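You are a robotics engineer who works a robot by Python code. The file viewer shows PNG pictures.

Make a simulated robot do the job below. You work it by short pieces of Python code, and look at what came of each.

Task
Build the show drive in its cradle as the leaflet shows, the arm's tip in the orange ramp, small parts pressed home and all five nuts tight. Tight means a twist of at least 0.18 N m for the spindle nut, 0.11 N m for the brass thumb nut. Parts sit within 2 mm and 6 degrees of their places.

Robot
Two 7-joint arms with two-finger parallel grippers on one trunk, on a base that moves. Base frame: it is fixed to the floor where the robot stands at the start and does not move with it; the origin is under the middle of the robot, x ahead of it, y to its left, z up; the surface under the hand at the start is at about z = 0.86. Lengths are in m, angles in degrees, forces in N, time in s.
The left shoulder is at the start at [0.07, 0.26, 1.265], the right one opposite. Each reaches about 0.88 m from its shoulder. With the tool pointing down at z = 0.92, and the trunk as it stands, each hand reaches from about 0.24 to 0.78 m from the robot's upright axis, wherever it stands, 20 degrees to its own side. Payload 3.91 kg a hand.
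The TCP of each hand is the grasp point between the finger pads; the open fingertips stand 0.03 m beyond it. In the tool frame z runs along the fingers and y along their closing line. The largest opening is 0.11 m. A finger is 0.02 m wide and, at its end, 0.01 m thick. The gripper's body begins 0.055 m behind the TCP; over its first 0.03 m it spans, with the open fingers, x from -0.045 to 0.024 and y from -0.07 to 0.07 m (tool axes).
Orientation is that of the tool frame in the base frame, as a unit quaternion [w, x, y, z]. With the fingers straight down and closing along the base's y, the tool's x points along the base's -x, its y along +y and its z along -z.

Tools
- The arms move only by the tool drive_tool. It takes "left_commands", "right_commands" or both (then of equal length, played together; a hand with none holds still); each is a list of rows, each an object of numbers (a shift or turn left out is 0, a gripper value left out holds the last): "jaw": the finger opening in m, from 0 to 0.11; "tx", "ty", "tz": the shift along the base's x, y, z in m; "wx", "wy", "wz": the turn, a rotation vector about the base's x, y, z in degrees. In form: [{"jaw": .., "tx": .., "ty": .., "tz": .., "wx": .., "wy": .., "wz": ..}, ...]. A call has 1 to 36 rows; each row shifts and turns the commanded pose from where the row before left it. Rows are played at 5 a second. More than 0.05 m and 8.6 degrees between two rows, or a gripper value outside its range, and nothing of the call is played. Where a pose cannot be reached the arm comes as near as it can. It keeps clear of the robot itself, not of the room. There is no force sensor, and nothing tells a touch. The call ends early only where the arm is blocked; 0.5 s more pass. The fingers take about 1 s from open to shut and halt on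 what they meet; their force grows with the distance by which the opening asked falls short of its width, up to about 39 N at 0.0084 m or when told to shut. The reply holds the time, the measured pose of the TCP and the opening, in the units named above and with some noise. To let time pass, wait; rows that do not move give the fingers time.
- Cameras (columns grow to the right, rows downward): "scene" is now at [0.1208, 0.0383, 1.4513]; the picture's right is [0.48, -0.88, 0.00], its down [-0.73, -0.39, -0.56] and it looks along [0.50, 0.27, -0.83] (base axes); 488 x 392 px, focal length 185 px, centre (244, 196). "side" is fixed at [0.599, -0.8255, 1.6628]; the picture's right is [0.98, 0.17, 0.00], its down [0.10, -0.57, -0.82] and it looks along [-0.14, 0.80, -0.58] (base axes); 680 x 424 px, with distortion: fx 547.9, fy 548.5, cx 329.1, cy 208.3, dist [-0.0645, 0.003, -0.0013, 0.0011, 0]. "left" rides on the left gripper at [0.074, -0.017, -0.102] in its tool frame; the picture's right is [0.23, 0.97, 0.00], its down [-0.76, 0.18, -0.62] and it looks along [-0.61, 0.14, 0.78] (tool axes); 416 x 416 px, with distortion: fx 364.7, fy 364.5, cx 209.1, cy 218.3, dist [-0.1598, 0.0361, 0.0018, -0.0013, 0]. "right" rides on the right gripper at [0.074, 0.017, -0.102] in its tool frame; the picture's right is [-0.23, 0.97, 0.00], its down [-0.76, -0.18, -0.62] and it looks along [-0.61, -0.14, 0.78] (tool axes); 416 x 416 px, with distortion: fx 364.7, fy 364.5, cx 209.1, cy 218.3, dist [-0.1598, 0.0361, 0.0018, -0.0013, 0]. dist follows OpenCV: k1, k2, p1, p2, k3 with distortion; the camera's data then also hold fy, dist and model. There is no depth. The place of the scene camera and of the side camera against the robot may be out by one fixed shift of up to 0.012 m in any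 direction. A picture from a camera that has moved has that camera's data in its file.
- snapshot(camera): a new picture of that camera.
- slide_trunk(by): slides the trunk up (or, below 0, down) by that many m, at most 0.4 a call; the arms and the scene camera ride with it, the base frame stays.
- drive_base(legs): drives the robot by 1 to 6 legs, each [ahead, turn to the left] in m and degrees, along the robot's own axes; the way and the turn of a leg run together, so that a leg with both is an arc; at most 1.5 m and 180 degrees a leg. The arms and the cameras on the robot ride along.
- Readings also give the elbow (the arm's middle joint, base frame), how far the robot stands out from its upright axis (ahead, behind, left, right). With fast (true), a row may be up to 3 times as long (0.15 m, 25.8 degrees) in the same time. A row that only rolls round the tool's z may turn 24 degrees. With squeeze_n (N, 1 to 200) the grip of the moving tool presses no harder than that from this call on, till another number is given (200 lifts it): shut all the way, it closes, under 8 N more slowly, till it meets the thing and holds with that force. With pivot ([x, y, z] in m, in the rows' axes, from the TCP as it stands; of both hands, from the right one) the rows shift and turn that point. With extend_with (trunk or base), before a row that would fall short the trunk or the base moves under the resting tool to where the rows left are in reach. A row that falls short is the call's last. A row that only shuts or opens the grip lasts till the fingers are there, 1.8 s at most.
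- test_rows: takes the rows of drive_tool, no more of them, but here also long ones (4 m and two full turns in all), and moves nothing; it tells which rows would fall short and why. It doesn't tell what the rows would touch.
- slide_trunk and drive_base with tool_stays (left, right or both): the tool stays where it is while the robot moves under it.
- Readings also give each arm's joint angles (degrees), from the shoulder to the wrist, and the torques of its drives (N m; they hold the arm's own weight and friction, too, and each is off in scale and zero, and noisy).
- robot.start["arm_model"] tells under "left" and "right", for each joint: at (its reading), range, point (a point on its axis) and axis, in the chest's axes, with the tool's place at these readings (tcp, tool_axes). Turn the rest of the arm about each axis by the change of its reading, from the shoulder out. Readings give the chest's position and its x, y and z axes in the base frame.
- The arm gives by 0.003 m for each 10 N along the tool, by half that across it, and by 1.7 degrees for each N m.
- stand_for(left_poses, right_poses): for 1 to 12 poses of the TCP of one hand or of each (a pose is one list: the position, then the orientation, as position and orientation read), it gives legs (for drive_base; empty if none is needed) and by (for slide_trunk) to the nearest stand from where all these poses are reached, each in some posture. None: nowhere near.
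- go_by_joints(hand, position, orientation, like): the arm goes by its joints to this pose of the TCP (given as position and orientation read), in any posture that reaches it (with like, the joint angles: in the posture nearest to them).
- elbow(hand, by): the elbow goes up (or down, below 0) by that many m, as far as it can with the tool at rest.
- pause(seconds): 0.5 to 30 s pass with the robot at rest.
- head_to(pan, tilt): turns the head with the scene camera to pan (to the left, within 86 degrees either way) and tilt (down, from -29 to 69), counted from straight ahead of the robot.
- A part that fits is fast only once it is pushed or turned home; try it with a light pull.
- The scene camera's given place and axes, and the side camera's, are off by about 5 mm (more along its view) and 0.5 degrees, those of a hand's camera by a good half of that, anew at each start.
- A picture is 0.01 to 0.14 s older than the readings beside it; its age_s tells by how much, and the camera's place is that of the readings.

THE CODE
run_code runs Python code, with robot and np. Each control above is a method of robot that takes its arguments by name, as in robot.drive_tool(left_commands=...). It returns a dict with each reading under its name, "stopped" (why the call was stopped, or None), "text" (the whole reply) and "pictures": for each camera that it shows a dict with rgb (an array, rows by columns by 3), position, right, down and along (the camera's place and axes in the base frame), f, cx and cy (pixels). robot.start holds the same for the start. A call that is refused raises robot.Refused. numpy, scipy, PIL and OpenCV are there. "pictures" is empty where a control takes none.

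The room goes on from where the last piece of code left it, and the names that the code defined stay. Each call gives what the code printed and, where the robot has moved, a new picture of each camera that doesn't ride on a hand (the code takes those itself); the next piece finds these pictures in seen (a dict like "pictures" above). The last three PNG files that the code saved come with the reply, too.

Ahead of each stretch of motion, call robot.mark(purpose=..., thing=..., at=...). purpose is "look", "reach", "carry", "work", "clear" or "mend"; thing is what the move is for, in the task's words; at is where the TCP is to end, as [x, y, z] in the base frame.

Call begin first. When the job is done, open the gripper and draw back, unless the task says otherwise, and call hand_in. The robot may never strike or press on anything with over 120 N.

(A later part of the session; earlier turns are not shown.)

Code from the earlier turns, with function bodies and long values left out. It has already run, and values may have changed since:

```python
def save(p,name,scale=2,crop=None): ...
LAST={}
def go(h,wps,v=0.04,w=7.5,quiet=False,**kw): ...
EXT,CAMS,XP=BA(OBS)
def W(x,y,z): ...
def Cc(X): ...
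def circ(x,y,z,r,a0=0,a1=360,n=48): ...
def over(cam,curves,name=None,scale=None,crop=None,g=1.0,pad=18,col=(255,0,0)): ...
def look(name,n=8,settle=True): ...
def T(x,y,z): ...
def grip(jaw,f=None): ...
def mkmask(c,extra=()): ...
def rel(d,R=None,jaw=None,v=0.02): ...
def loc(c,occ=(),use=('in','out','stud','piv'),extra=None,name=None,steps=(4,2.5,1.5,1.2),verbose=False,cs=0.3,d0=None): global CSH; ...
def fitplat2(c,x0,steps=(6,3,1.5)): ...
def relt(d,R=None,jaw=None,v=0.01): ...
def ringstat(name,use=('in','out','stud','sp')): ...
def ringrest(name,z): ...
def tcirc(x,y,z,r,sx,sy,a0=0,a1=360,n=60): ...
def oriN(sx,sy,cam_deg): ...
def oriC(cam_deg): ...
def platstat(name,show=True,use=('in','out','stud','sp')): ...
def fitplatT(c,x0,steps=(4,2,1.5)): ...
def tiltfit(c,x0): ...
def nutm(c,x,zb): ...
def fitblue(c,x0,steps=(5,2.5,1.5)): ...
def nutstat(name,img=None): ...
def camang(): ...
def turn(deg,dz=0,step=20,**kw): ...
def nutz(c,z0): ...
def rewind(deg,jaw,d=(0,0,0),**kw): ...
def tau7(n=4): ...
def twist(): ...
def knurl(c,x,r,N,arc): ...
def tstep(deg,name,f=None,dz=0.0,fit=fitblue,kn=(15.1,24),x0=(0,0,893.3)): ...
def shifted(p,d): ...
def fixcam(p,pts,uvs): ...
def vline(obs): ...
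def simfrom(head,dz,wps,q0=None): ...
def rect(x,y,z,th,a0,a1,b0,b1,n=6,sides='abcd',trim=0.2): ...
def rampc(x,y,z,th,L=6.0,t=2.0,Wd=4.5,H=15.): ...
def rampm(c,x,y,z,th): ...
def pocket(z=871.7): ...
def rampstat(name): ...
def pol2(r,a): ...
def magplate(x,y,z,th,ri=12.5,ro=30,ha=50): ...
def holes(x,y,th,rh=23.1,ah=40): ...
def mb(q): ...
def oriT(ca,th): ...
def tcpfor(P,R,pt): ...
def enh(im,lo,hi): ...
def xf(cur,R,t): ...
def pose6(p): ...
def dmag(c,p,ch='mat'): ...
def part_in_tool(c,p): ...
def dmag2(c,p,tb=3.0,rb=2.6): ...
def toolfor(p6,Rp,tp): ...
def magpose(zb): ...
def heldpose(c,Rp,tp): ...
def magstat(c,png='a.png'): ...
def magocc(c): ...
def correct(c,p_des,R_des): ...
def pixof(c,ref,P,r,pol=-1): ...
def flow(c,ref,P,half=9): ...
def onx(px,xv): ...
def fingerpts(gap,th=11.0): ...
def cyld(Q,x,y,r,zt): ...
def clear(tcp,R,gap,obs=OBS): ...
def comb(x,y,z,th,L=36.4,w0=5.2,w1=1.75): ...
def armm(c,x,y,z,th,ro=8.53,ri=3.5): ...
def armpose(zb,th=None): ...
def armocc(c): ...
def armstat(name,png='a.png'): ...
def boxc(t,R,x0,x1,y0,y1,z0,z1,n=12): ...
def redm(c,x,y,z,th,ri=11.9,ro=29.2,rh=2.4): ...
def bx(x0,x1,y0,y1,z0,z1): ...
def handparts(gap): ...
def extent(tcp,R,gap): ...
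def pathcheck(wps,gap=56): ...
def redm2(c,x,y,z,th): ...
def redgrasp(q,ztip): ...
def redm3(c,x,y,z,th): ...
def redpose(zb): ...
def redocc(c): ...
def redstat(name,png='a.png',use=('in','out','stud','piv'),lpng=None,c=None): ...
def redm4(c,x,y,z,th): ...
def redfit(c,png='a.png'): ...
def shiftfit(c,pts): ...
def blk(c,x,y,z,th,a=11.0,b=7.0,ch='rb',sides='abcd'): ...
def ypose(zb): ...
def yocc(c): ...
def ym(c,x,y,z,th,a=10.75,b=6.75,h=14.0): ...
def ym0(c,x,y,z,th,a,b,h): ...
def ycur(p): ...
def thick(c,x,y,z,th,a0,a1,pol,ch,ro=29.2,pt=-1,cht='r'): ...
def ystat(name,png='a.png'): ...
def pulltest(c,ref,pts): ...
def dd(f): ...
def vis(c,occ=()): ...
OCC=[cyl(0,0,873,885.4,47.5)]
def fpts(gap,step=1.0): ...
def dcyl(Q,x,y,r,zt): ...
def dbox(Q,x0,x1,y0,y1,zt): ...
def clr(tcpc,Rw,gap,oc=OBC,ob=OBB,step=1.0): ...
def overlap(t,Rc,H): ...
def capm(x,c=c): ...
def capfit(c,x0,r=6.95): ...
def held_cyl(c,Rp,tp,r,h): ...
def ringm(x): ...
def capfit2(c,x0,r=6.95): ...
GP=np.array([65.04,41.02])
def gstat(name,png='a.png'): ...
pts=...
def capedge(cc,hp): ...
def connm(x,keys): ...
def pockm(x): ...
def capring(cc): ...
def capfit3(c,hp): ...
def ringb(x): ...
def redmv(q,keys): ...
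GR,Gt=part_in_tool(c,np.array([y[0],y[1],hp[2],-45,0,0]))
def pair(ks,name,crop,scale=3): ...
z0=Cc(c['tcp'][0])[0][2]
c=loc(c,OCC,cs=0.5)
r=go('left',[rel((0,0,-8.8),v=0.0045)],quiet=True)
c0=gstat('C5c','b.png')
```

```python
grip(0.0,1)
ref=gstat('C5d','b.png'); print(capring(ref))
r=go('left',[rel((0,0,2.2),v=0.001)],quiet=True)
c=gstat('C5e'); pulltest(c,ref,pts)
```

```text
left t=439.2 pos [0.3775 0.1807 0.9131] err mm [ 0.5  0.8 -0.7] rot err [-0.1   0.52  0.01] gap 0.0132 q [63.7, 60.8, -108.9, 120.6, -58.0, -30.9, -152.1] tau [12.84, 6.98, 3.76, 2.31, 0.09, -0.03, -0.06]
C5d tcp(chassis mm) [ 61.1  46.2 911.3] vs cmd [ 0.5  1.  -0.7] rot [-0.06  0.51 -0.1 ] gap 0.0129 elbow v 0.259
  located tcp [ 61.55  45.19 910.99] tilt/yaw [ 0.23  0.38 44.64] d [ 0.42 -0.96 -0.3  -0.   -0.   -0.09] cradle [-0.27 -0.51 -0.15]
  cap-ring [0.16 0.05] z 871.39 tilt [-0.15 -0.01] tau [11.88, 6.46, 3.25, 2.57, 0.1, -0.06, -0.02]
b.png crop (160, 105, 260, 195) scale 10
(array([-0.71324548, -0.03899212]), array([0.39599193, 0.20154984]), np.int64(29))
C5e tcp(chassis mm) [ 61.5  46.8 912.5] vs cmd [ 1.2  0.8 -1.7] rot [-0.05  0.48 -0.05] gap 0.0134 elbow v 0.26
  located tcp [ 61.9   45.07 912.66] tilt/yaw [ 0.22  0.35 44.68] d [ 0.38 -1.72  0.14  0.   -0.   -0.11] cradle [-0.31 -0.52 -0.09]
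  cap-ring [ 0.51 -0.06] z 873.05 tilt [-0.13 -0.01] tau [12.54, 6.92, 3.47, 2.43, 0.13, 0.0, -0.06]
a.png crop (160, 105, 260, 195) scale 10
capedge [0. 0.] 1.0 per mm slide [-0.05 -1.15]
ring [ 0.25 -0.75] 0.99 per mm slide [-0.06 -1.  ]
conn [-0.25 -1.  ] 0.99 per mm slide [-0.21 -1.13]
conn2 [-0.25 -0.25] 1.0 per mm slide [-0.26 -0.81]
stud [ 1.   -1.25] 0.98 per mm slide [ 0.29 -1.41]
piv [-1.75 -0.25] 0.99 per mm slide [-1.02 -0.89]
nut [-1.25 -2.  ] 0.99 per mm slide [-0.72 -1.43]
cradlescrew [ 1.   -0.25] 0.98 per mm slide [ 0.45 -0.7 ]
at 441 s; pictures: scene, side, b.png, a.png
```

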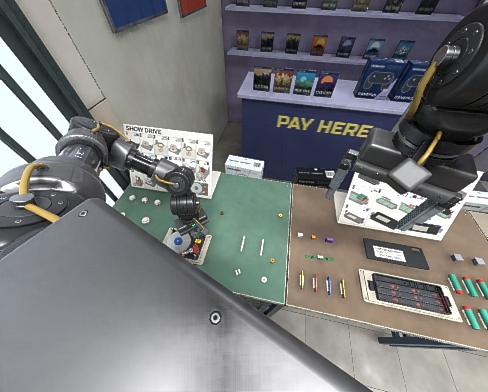

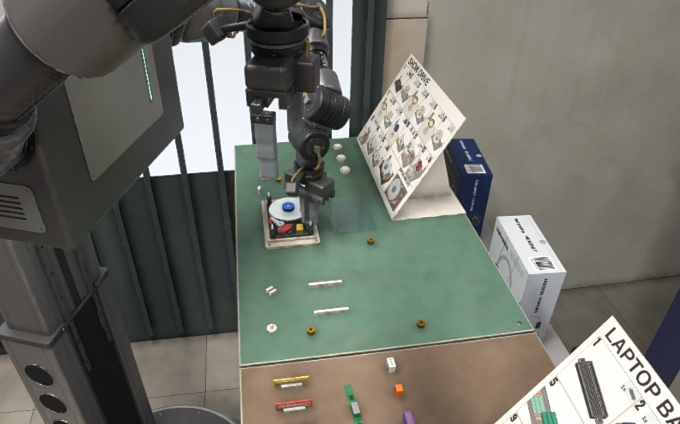

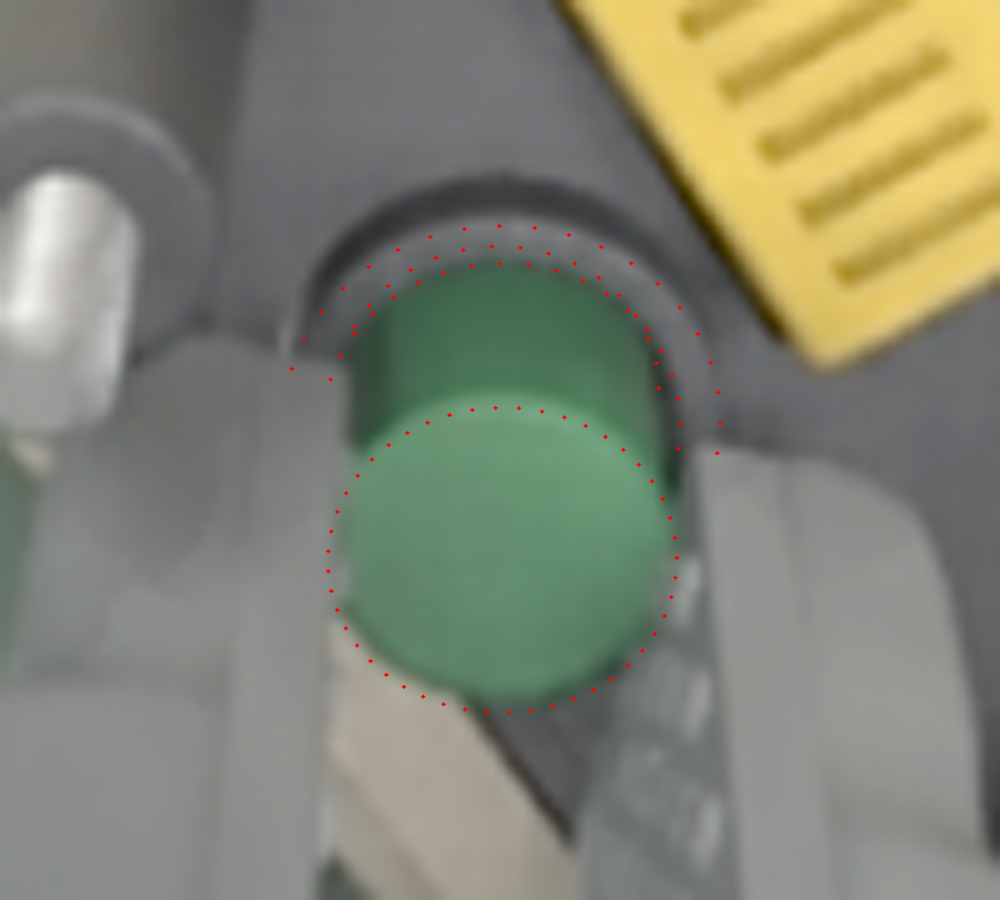

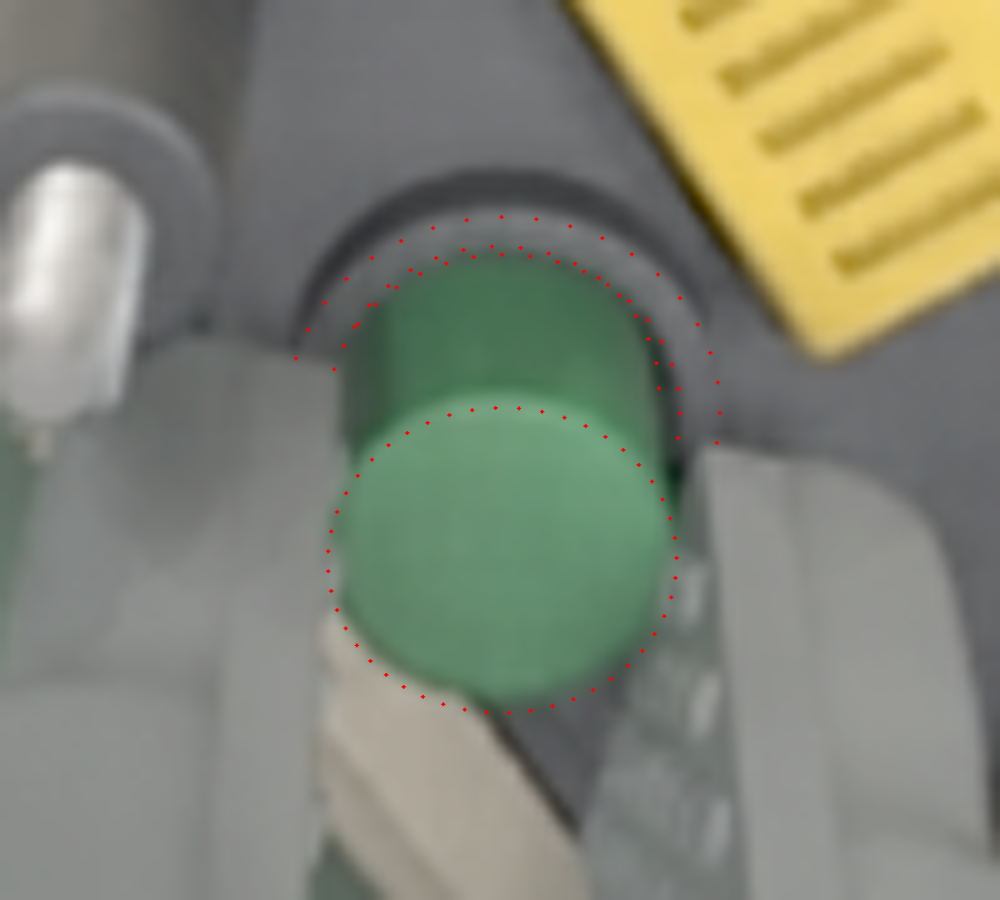

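```python
robot.mark(purpose='mend',thing='green cap (lift clear, press home again)',at=[float(v) for v in W(61.3,44.9,910.5)])
grip(0.0,14)
r=go('left',[rel((0,0,4),v=0.004),rel((0,0,14),v=0.01)],quiet=True)
c=look('C6a'); Gt2=Gt+np.array([0,0,1.5]); c=loc(c,OCC+[held_cyl(c,GR,Gt2,7.2,15)],cs=0.5); CAMS['C6a']=c; mkmask(c)
hp=heldpose(c,GR,Gt2); y=capfit3(c,hp); print(hp[:3].round(2),y.round(2))
GR,Gt=part_in_tool(c,np.array([y[0],y[1],hp[2],-45,0,0])); print(Gt)
d=np.r_[GP-y,875.2-hp[2]]; print(d); assert np.abs(d[:2]).max()<2
r=go('left',[rel((d[0]+0.1,d[1]+0.1,d[2]),v=0.004)],quiet=True)
c=gstat('C6b')
```

```text
left t=441.5 pos [0.378  0.1811 0.914 ] err mm [ 1.   1.2 -2. ] rot err [-0.1   0.52  0.01] gap 0.0132 q [63.9, 60.7, -108.8, 120.8, -58.4, -30.8, -151.8] tau [11.99, 7.05, 3.24, 2.37, 0.21, -0.03, -0.07]
C6a tcp(chassis mm) [ 61.5  46.6 926.6] vs cmd [ 1.1  0.9 -1.6] rot [-0.06  0.52 -0.09] gap 0.0132 elbow v 0.26
  located tcp [ 61.59  45.24 927.31] tilt/yaw [ 0.31  0.29 45.08] d [ 0.13 -1.39  0.72  0.12 -0.02  0.34] cradle [-0.59 -0.5   0.36]
fit [65.14 41.33] sd [0.06 0.07] n [16, 10, 0] med px [0.22, 0.48, None]
[ 65.19  41.16 886.19] [65.14 41.33]
[ 5.15191961 -0.01457197 41.13177639]
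[ -0.1043058   -0.30553806 -10.99170341]
C6b tcp(chassis mm) [ 62.   45.7 916.8] vs cmd [ 0.6  0.1 -0.4] rot [ 0.03  0.47 -0.1 ] gap 0.0132 elbow v 0.259
  located tcp [ 62.16  44.76 916.78] tilt/yaw [ 0.3   0.27 44.79] d [ 0.16 -0.98 -0.04  0.04  0.01  0.05] cradle [-0.47 -0.29  0.04]
  cap-ring [ 0.65 -0.18] z 875.66 tilt [0.02 0.  ] tau [12.91, 7.22, 3.68, 2.57, 0.09, -0.01, -0.07]
a.png crop (160, 105, 260, 195) scale 10
at 444 s; pictures: scene, side, a.png
```

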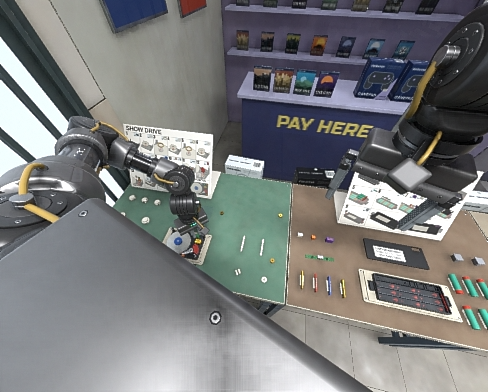

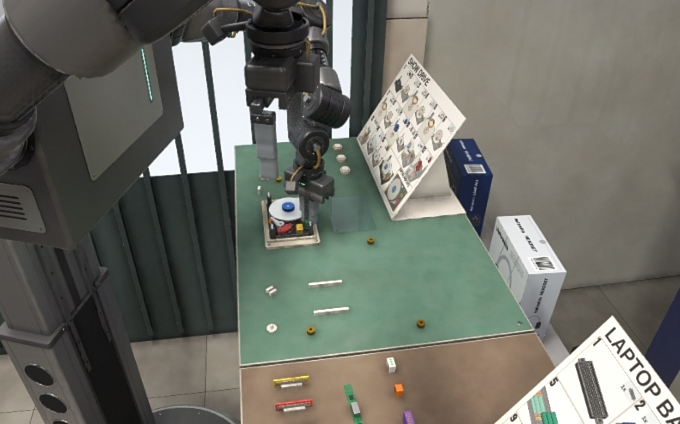

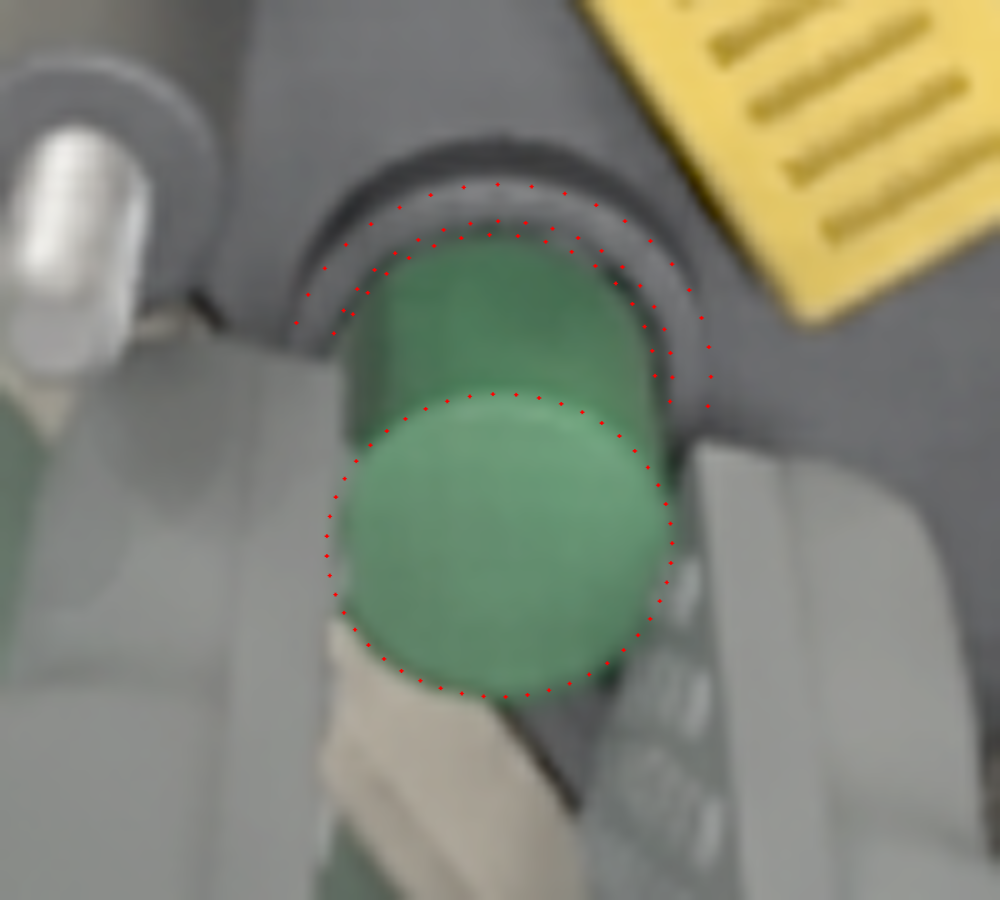

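```python
robot.mark(purpose='work',thing='green cap (press home)',at=[float(v) for v in W(61.4,44.9,910.8)])
r=go('left',[rel((-0.55,0.2,-0.8),v=0.002),rel((-0.55,0.2,-4.2),v=0.002)],quiet=True)
c0=gstat('C6c','b.png'); print(capring(c0))
```

```text
C6c tcp(chassis mm) [ 61.1  46.  912.7] vs cmd [ 0.5  0.4 -0.3] rot [-0.    0.45 -0.06] gap 0.0132 elbow v 0.259
  located tcp [ 61.45  44.61 912.3 ] tilt/yaw [ 0.26  0.27 44.7 ] d [ 0.33 -1.35 -0.43  0.04  0.   -0.08] cradle [-0.47 -0.31 -0.05]
  cap-ring [-0.04 -0.32] z 871.19 tilt [ 0.04 -0.04] tau [12.48, 6.55, 3.62, 2.47, 0.12, 0.02, -0.07]
b.png crop (160, 105, 260, 195) scale 10
(array([-1.0491702 , -0.74606763]), array([0.42982854, 0.25012463]), np.int64(29))
at 446 s; pictures: scene, side, b.png
```

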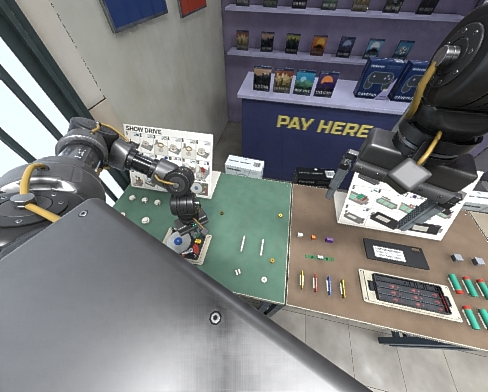

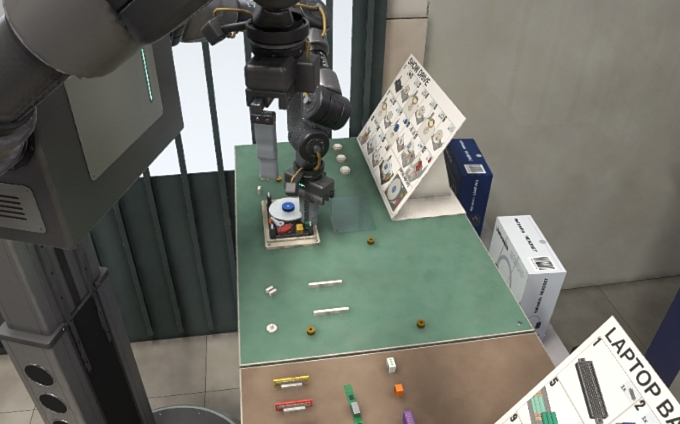

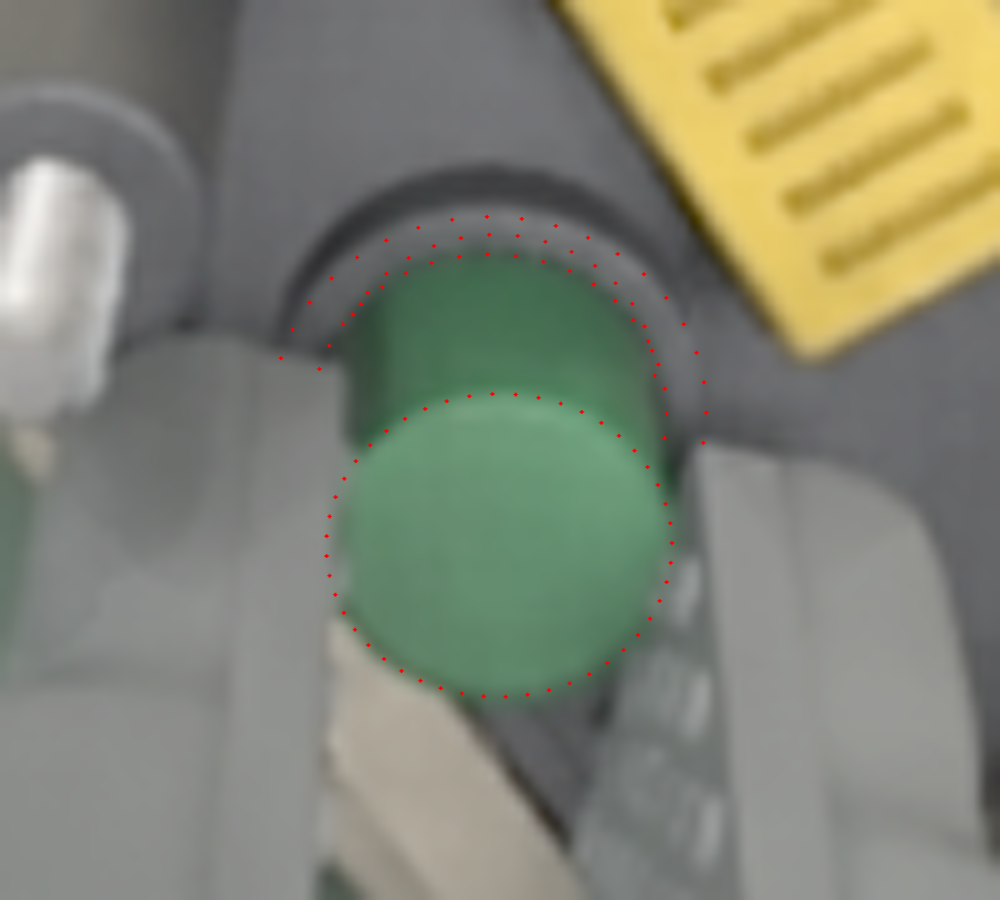

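```python
r=go('left',[rel((0.15,0.45,-1.6),v=0.002)],quiet=True)
c0=gstat('C6d','b.png'); print(capring(c0))
```

```text
C6d tcp(chassis mm) [ 61.4  46.5 911.6] vs cmd [0.6 0.3 0.2] rot [-0.08  0.49 -0.1 ] gap 0.0132 elbow v 0.256
  located tcp [ 61.48  45.34 911.01] tilt/yaw [ 0.24  0.36 44.65] d [ 0.04 -1.14 -0.61  0.05  0.01 -0.09] cradle [-0.4  -0.21 -0.08]
  cap-ring [0.03 0.36] z 869.90 tilt [-0.03 -0.09] tau [12.64, 6.77, 3.42, 1.85, 0.23, -0.25, -0.09]
b.png crop (160, 105, 260, 195) scale 10
(array([-0.9282929 , -0.12844127]), array([0.42883641, 0.34785491]), np.int64(29))
at 447 s; pictures: scene, side, b.png
```

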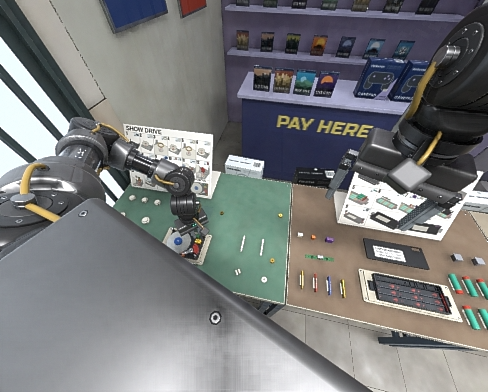

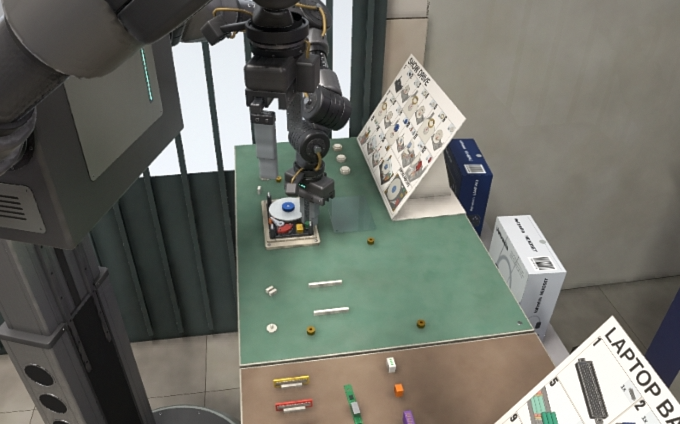

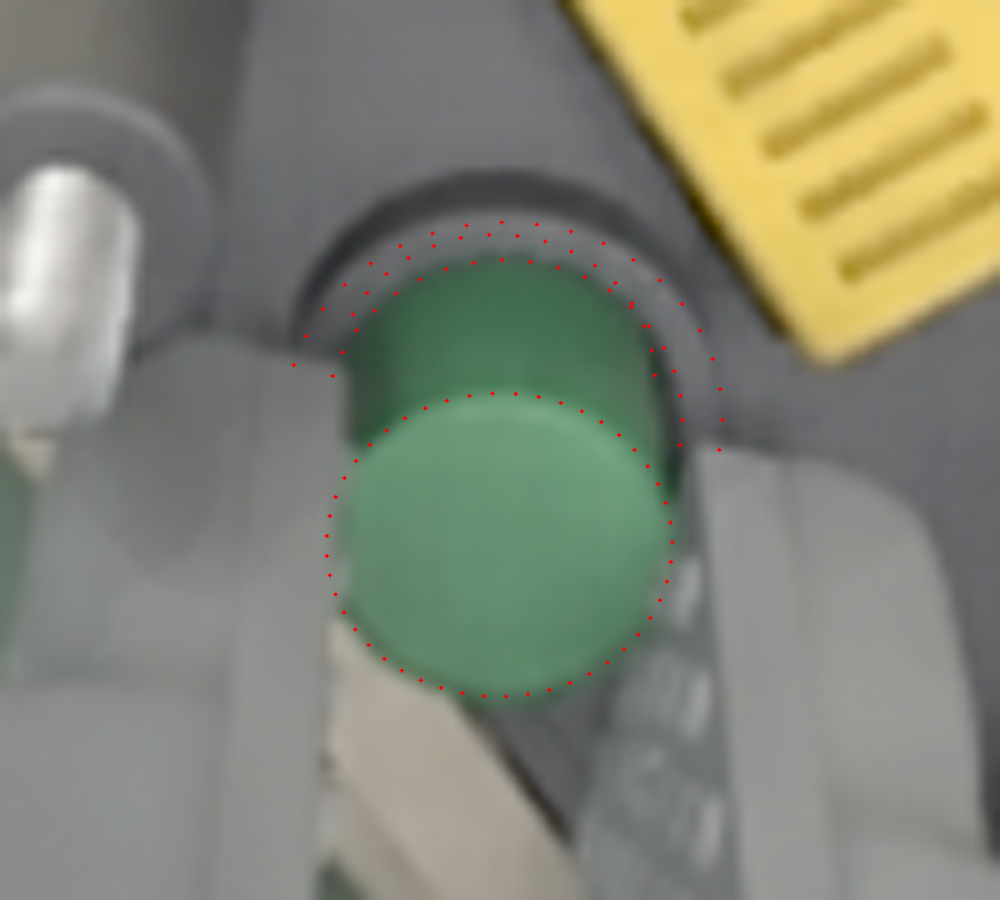

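```python
r=go('left',[rel((0,0,-3.0),v=0.0006)],quiet=True)
c0=gstat('C6e','b.png'); print(capring(c0))
grip(0.0180,200)
c=gstat('C6f'); print(capring(c))
```

```text
C6e tcp(chassis mm) [ 61.6  46.8 911.3] vs cmd [1.  0.2 2.9] rot [-0.09  0.48 -0.19] gap 0.0131 elbow v 0.256
  located tcp [ 61.67  45.67 910.69] tilt/yaw [ 0.23  0.36 44.56] d [ 0.03 -1.16 -0.62  0.05  0.01 -0.08] cradle [-0.46 -0.19 -0.17]
  cap-ring [0.21 0.69] z 869.59 tilt [-0.03 -0.1 ] tau [10.97, 6.41, 2.51, 0.64, 0.44, -0.38, -0.04]
b.png crop (160, 105, 260, 195) scale 10
(array([-0.99940672,  0.33094235]), array([0.45840129, 0.33327804]), np.int64(29))
left t=449.7 pos [0.3784 0.1824 0.9083] err mm [ 1.1  1.9 -1.9] rot err [-0.04  0.43 -0.09] gap 0.0181 q [62.8, 60.6, -108.4, 119.8, -57.5, -31.2, -153.0] tau [12.81, 7.31, 3.62, 2.66, 0.18, -0.11, -0.02]
C6f tcp(chassis mm) [ 60.4  47.7 906.6] vs cmd [ 1.5  1.7 -1.8] rot [-0.02  0.35 -0.15] gap 0.0181 elbow v 0.259
  located tcp [ 61.37  46.38 906.37] tilt/yaw [ 0.15  0.24 44.58] d [ 0.93 -1.36 -0.22  0.   -0.   -0.11] cradle [-0.44 -0.34 -0.14]
  cap-ring [-0.07  1.5 ] z 865.26 tilt [ 0.12 -0.12] tau [12.44, 7.36, 3.56, 2.48, 0.12, -0.01, -0.08]
a.png crop (160, 105, 260, 195) scale 10
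(array([-1.01344606,  0.27393155]), array([0.52005908, 0.29821425]), np.int64(28))
at 450 s; pictures: scene, side, b.png, a.png
```

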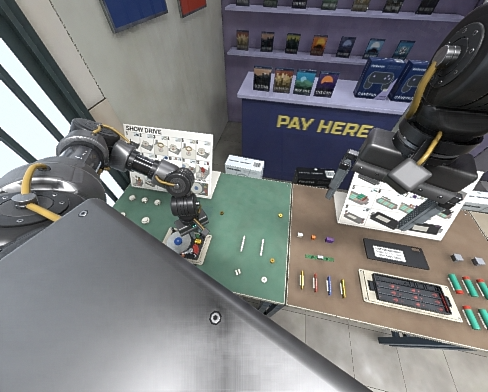

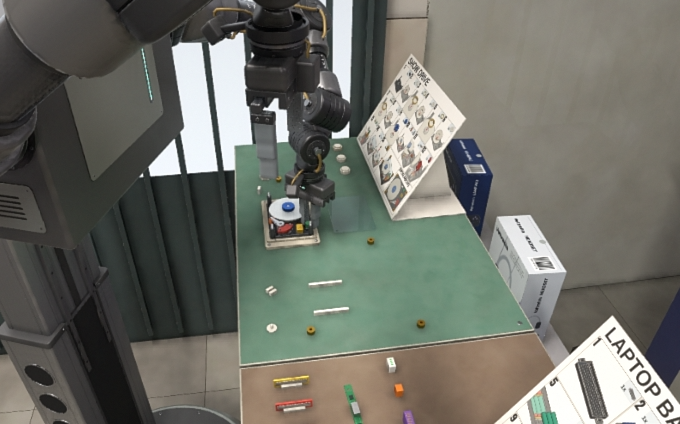

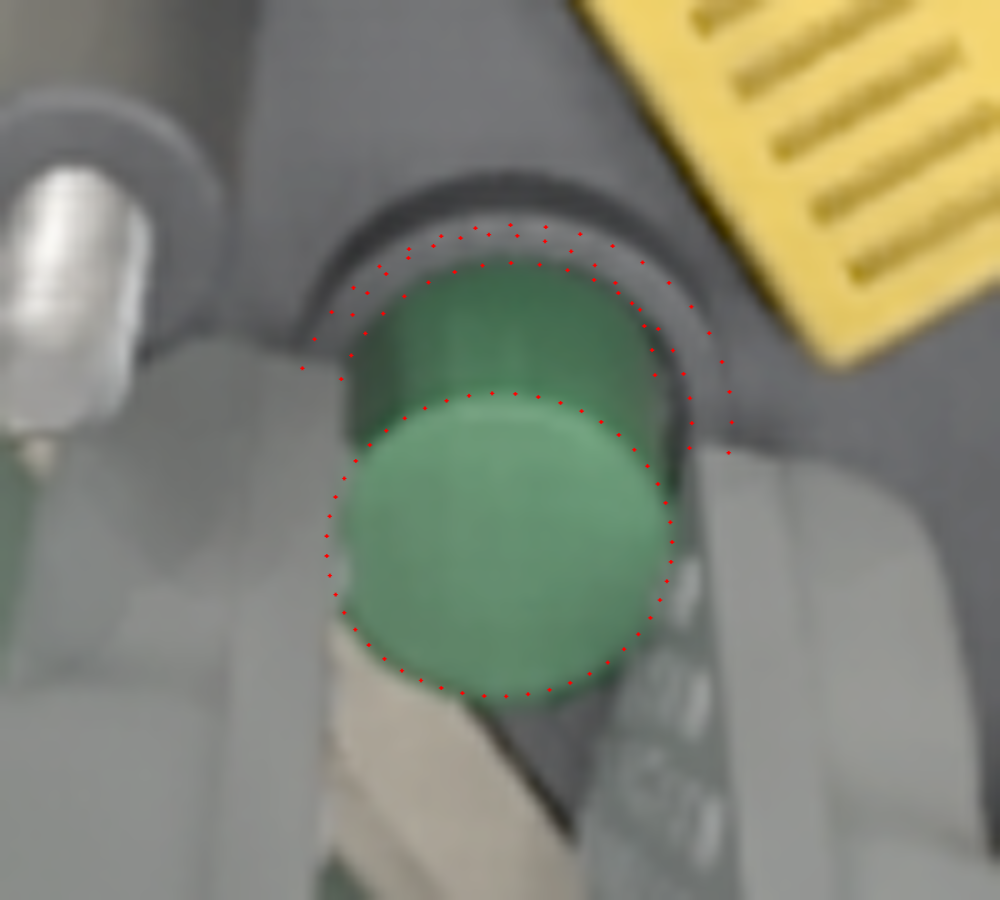

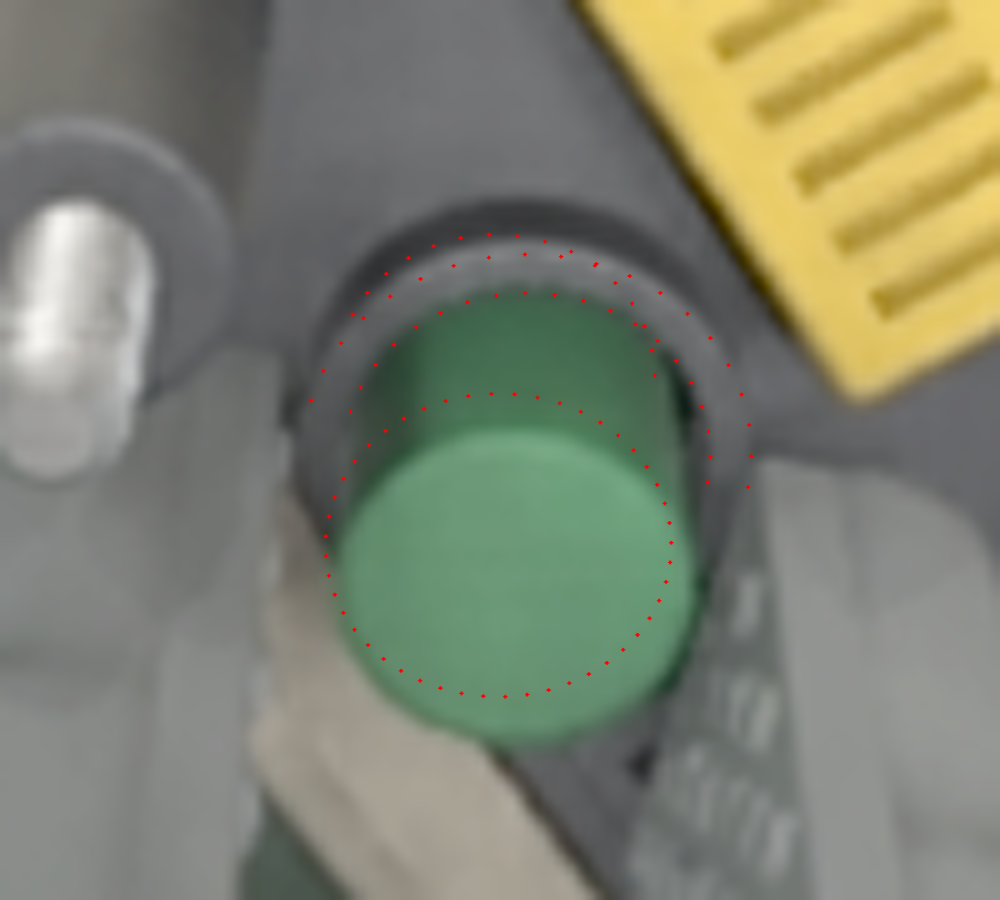

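```python
def xtra(kind=('conn','ring')):
    o=[]
    if 'conn' in kind:
        for cu in rect(75.05,19.96,883.1,0.7,-11.03,11.03,-7,7,n=8,trim=0.15): o.append((cu,-1,'rb'))
    return o
def gstat(name,png='a.png'):
    c=look(name); ca=camang()
    ex=xtra()+[(circ(GP[0],GP[1],874.1,9.24,ca-55,ca+55,14),-1,'g'),(circ(GP[0],GP[1],869.3,9.21,ca-45,ca+45,12),1,'g')]
    c=loc(c,OCC,cs=0.5,extra=ex); CAMS[name]=c
    d_,yr,sc=capring(c); print('  cap off centre (to cam, side)',(d_-[-0.58,-0.08]).round(2),'ring',yr.round(2),sc,'tau',LAST['left_joint torques'])
    over(c,[circ(GP[0],GP[1],874.1,7.65,-130,40,20),circ(GP[0],GP[1],874.1,9.24,-130,40,20)],png,scale=10,crop=(160,105,260,195),g=0.6)
    return c
robot.mark(purpose='mend',thing='green cap (centre it and press home)',at=[float(v) for v in W(61.3,44.7,910)])
r=go('left',[rel((-0.3,-0.5,3.6),v=0.004)],quiet=True)
grip(0.0,25)
c=gstat('C7a')
```

```text
left t=451.4 pos [0.3789 0.1801 0.9115] err mm [ 2.2 -0.5 -2.3] rot err [-0.04  0.43  0.01] gap 0.0126 q [63.1, 60.8, -108.3, 120.4, -58.0, -31.2, -152.4] tau [12.52, 7.19, 3.61, 2.14, 0.13, -0.06, -0.12]
C7a tcp(chassis mm) [ 62.2  47.1 910. ] vs cmd [ 2.1 -0.4 -2. ] rot [ 0.01  0.37 -0.09] gap 0.0126 elbow v 0.256
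  located tcp [ 61.21  45.54 909.73] tilt/yaw [ 0.18  0.2  44.97] d [-1.04 -1.6  -0.28  0.02 -0.03  0.22] cradle [-0.69 -0.45  0.14]
  cap off centre (to cam, side) [-0.55  0.37] ring [0.13 0.04] 30 tau [12.57, 6.83, 3.72, 2.17, 0.12, -0.12, -0.05]
a.png crop (160, 105, 260, 195) scale 10
at 452 s; pictures: scene, side, a.png
```

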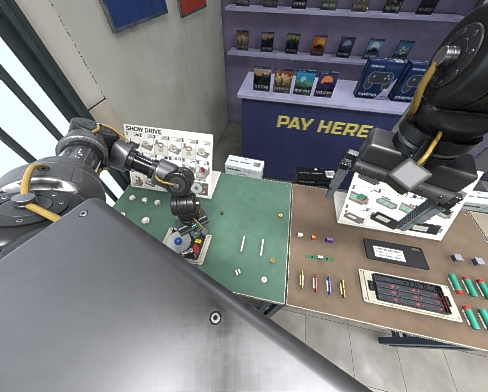

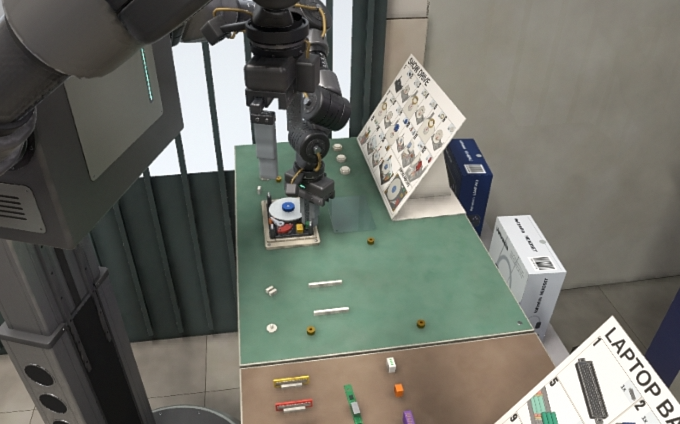

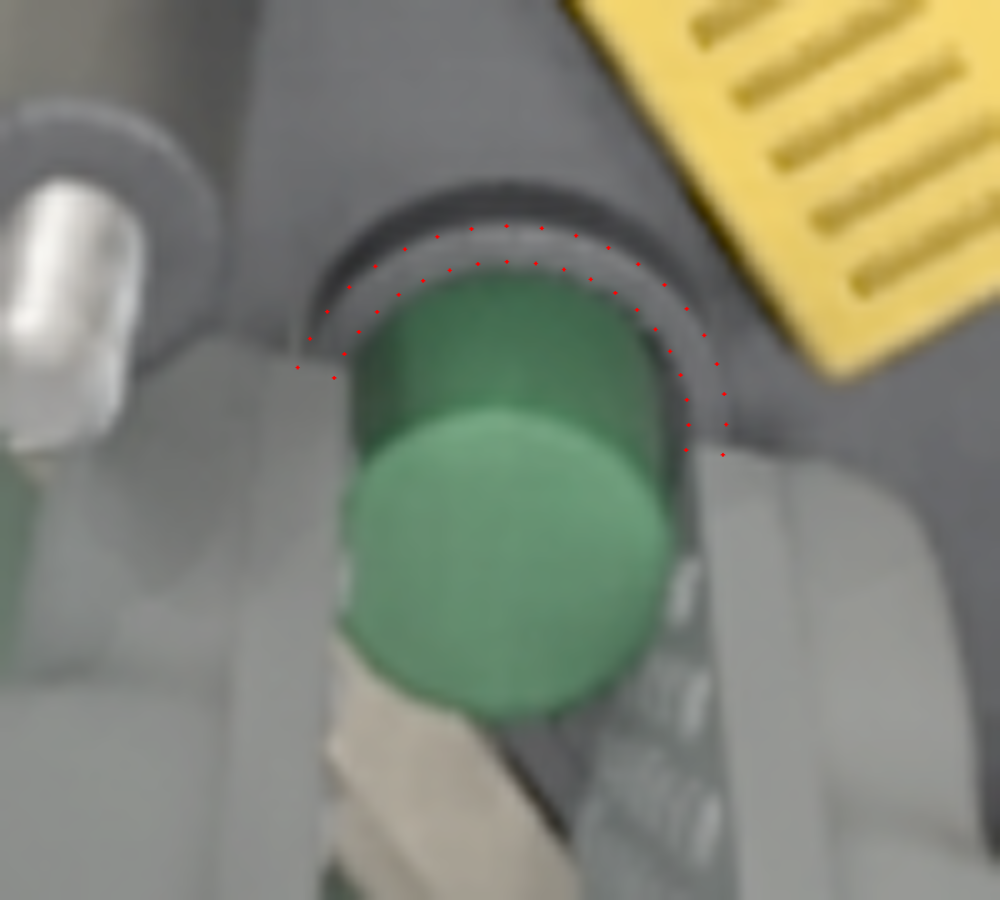

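```python
r=go('left',[rel((0.0,-0.55,-0.6),v=0.002)],quiet=True)
c=gstat('C7b')
```

```text
C7b tcp(chassis mm) [ 61.4  47.  910.3] vs cmd [ 2.2  0.6 -1.1] rot [-0.01  0.4  -0.1 ] gap 0.0126 elbow v 0.256
  located tcp [ 61.34  44.75 909.7 ] tilt/yaw [ 0.17  0.21 44.99] d [-0.04 -2.22 -0.58  0.03 -0.06  0.26] cradle [-0.67 -0.52  0.2 ]
  cap off centre (to cam, side) [ 0.12 -0.05] ring [0.14 0.01] 29 tau [12.43, 6.68, 3.62, 2.5, 0.07, 0.07, -0.06]
a.png crop (160, 105, 260, 195) scale 10
at 453 s; pictures: scene, side, a.png
```

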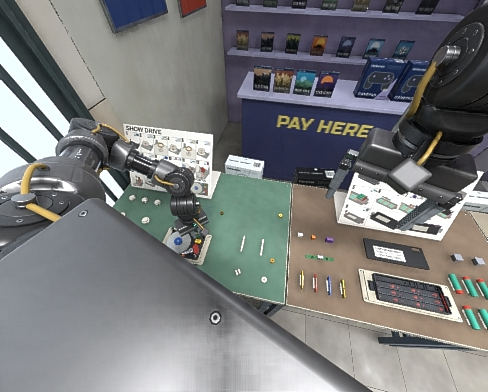

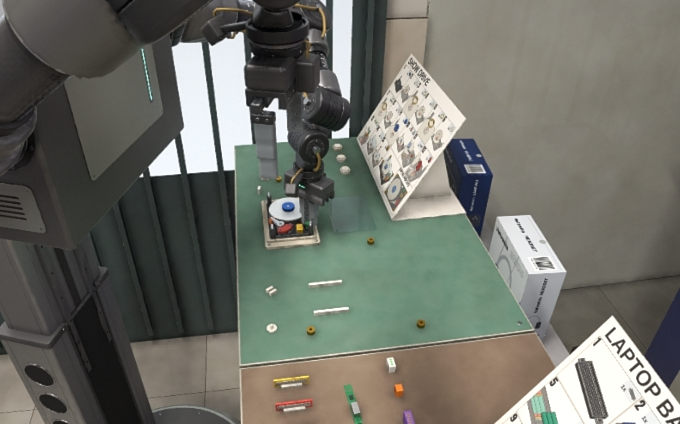

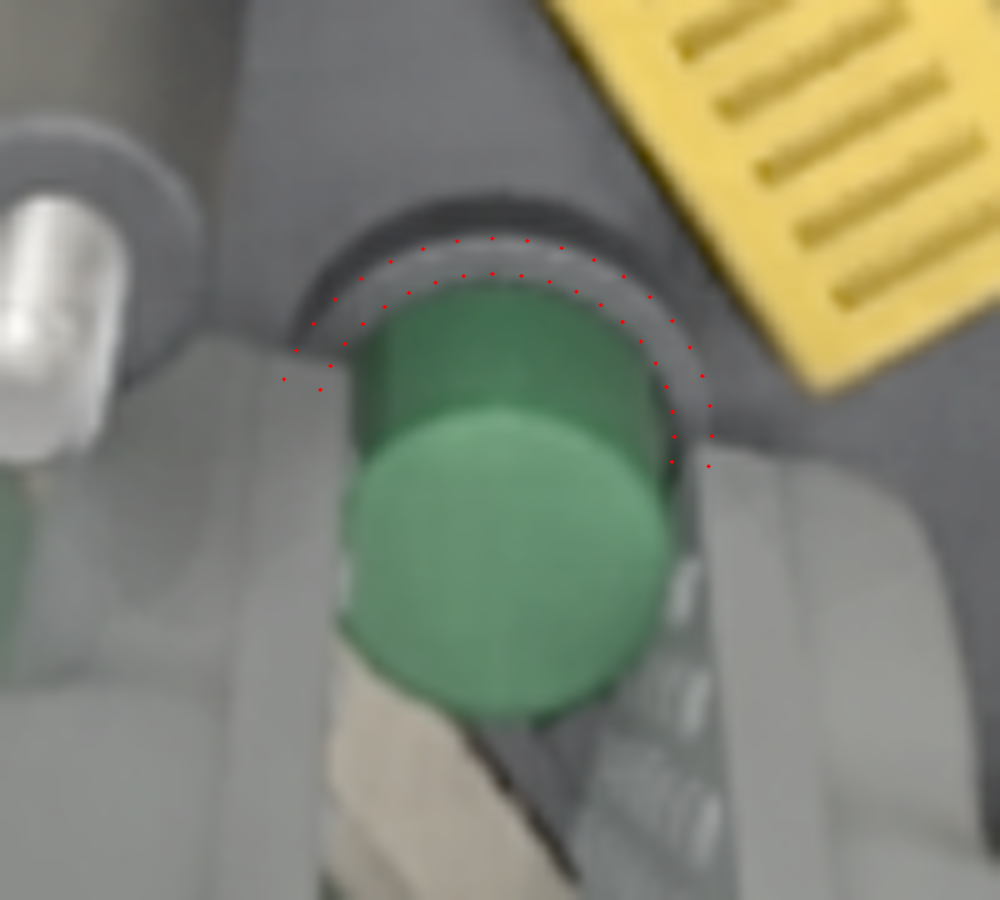

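```python
robot.mark(purpose='work',thing='green cap (press home)',at=[float(v) for v in W(61.3,44.7,909.5)])
r=go('left',[rel((-0.1,0,-3.0),v=0.0015)],quiet=True)
c=gstat('C7c')
```

```text
C7c tcp(chassis mm) [ 61.   46.9 910.2] vs cmd [2.  0.8 1.8] rot [-0.03  0.31 -0.1 ] gap 0.0126 elbow v 0.258
  located tcp [ 60.9   44.64 909.62] tilt/yaw [ 0.1   0.18 44.98] d [-0.09 -2.26 -0.61  0.02 -0.04  0.24] cradle [-0.65 -0.47  0.2 ]
  cap off centre (to cam, side) [-0.08 -0.41] ring [0.14 0.02] 29 tau [11.18, 6.16, 2.62, 1.84, 0.17, 0.0, -0.06]
a.png crop (160, 105, 260, 195) scale 10
at 454 s; pictures: scene, side, a.png
```

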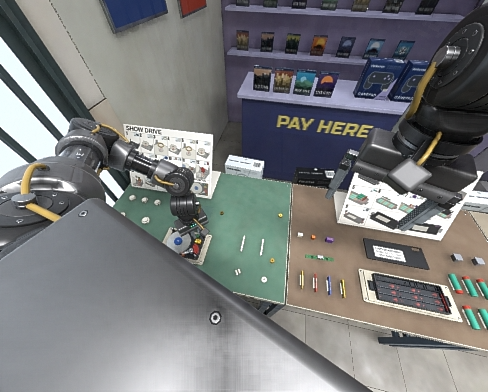

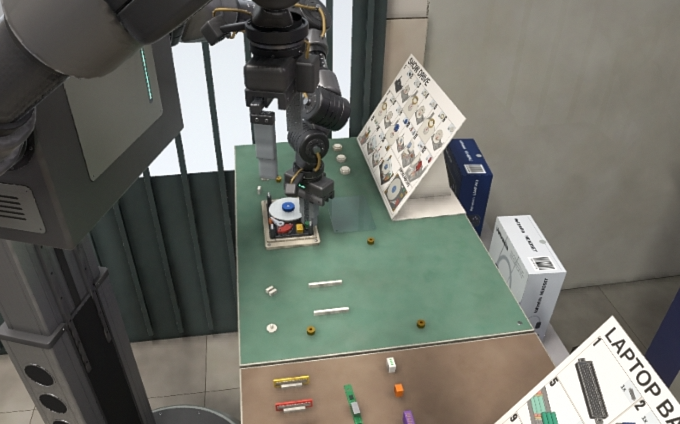

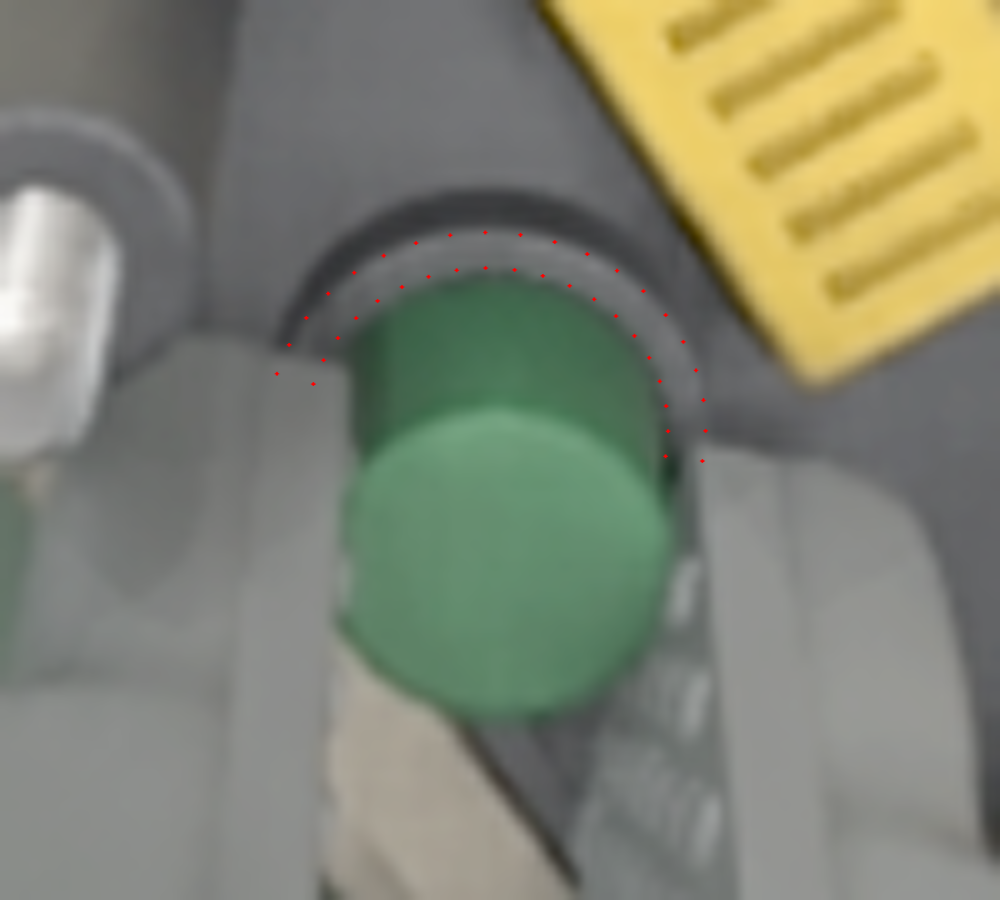

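```python
r=go('left',[rel((0.35,0.3,-1.0),v=0.002),rel((0.35,0.3,-3.0),v=0.001)],quiet=True)
c=gstat('C7d')
```

```text
C7d tcp(chassis mm) [ 61.2  46.8 910.2] vs cmd [1.6 0.9 4.8] rot [-0.02  0.3  -0.17] gap 0.0126 elbow v 0.258
  located tcp [ 61.05  44.56 909.59] tilt/yaw [ 0.07  0.11 44.97] d [-0.11 -2.28 -0.56  0.04 -0.09  0.3 ] cradle [-0.67 -0.52  0.24]
  cap off centre (to cam, side) [ 0.09 -0.34] ring [0.14 0.01] 29 tau [9.08, 5.63, 1.66, 0.97, 0.48, 0.04, -0.08]
a.png crop (160, 105, 260, 195) scale 10
at 455 s; pictures: scene, side, a.png
```

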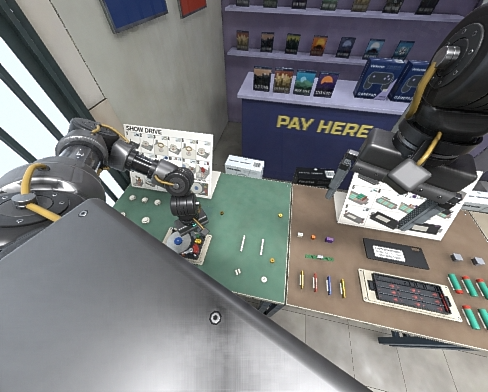

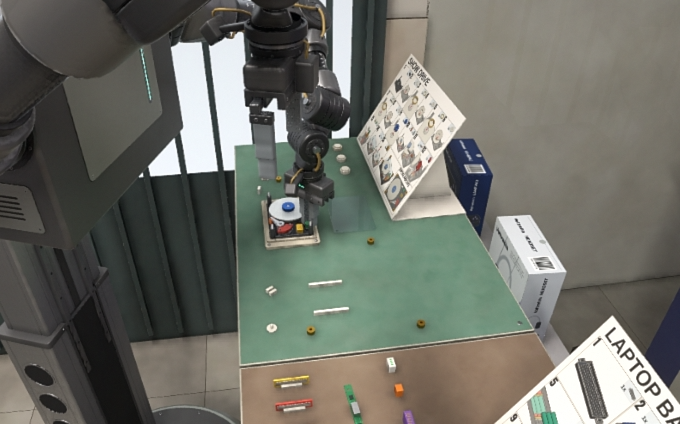

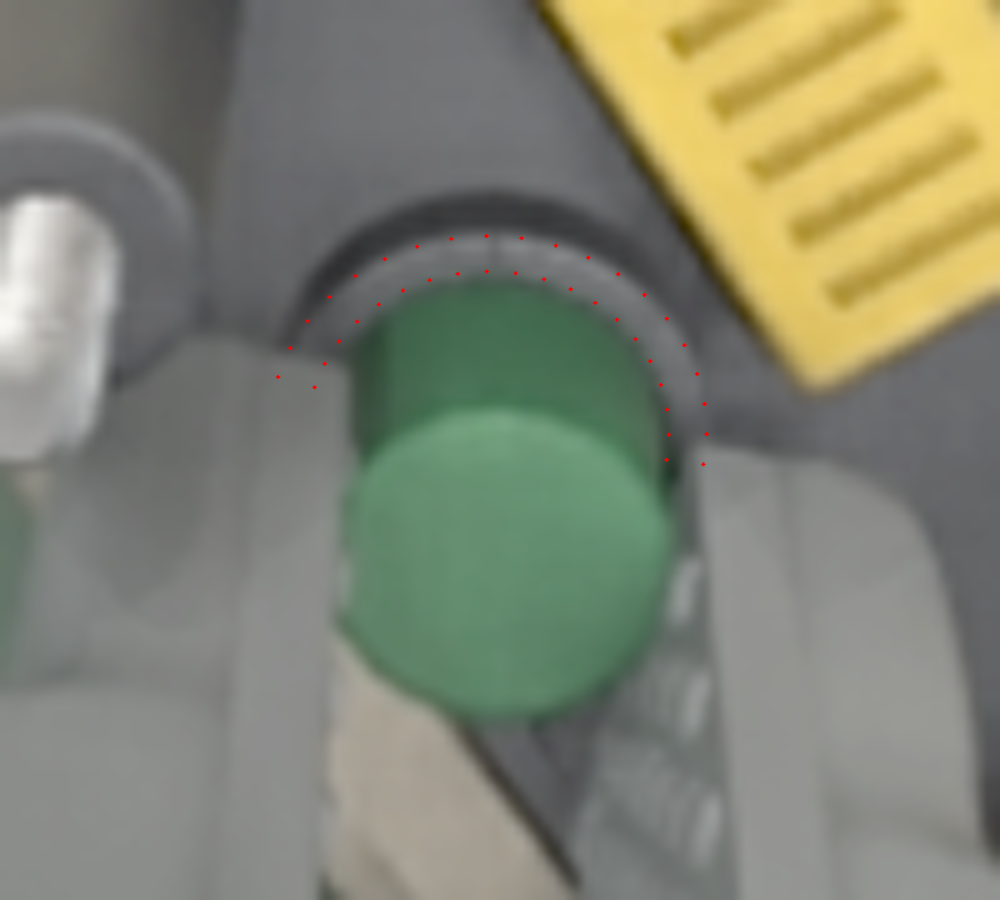

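```python
r=go('left',[rel((0.33,0.45,0.0),v=0.001)],quiet=True)
c=gstat('C7e')
```

```text
C7e tcp(chassis mm) [ 61.2  46.8 910.1] vs cmd [1.1 1.  4.8] rot [-0.03  0.3  -0.17] gap 0.0126 elbow v 0.258
  located tcp [ 61.15  44.57 909.57] tilt/yaw [ 0.07  0.12 44.93] d [-0.07 -2.25 -0.57  0.04 -0.08  0.26] cradle [-0.69 -0.48  0.2 ]
  cap off centre (to cam, side) [ 0.17 -0.25] ring [0.14 0.01] 29 tau [8.72, 5.7, 1.62, 1.04, 0.45, 0.05, -0.07]
a.png crop (160, 105, 260, 195) scale 10
at 456 s; pictures: scene, side, a.png
```

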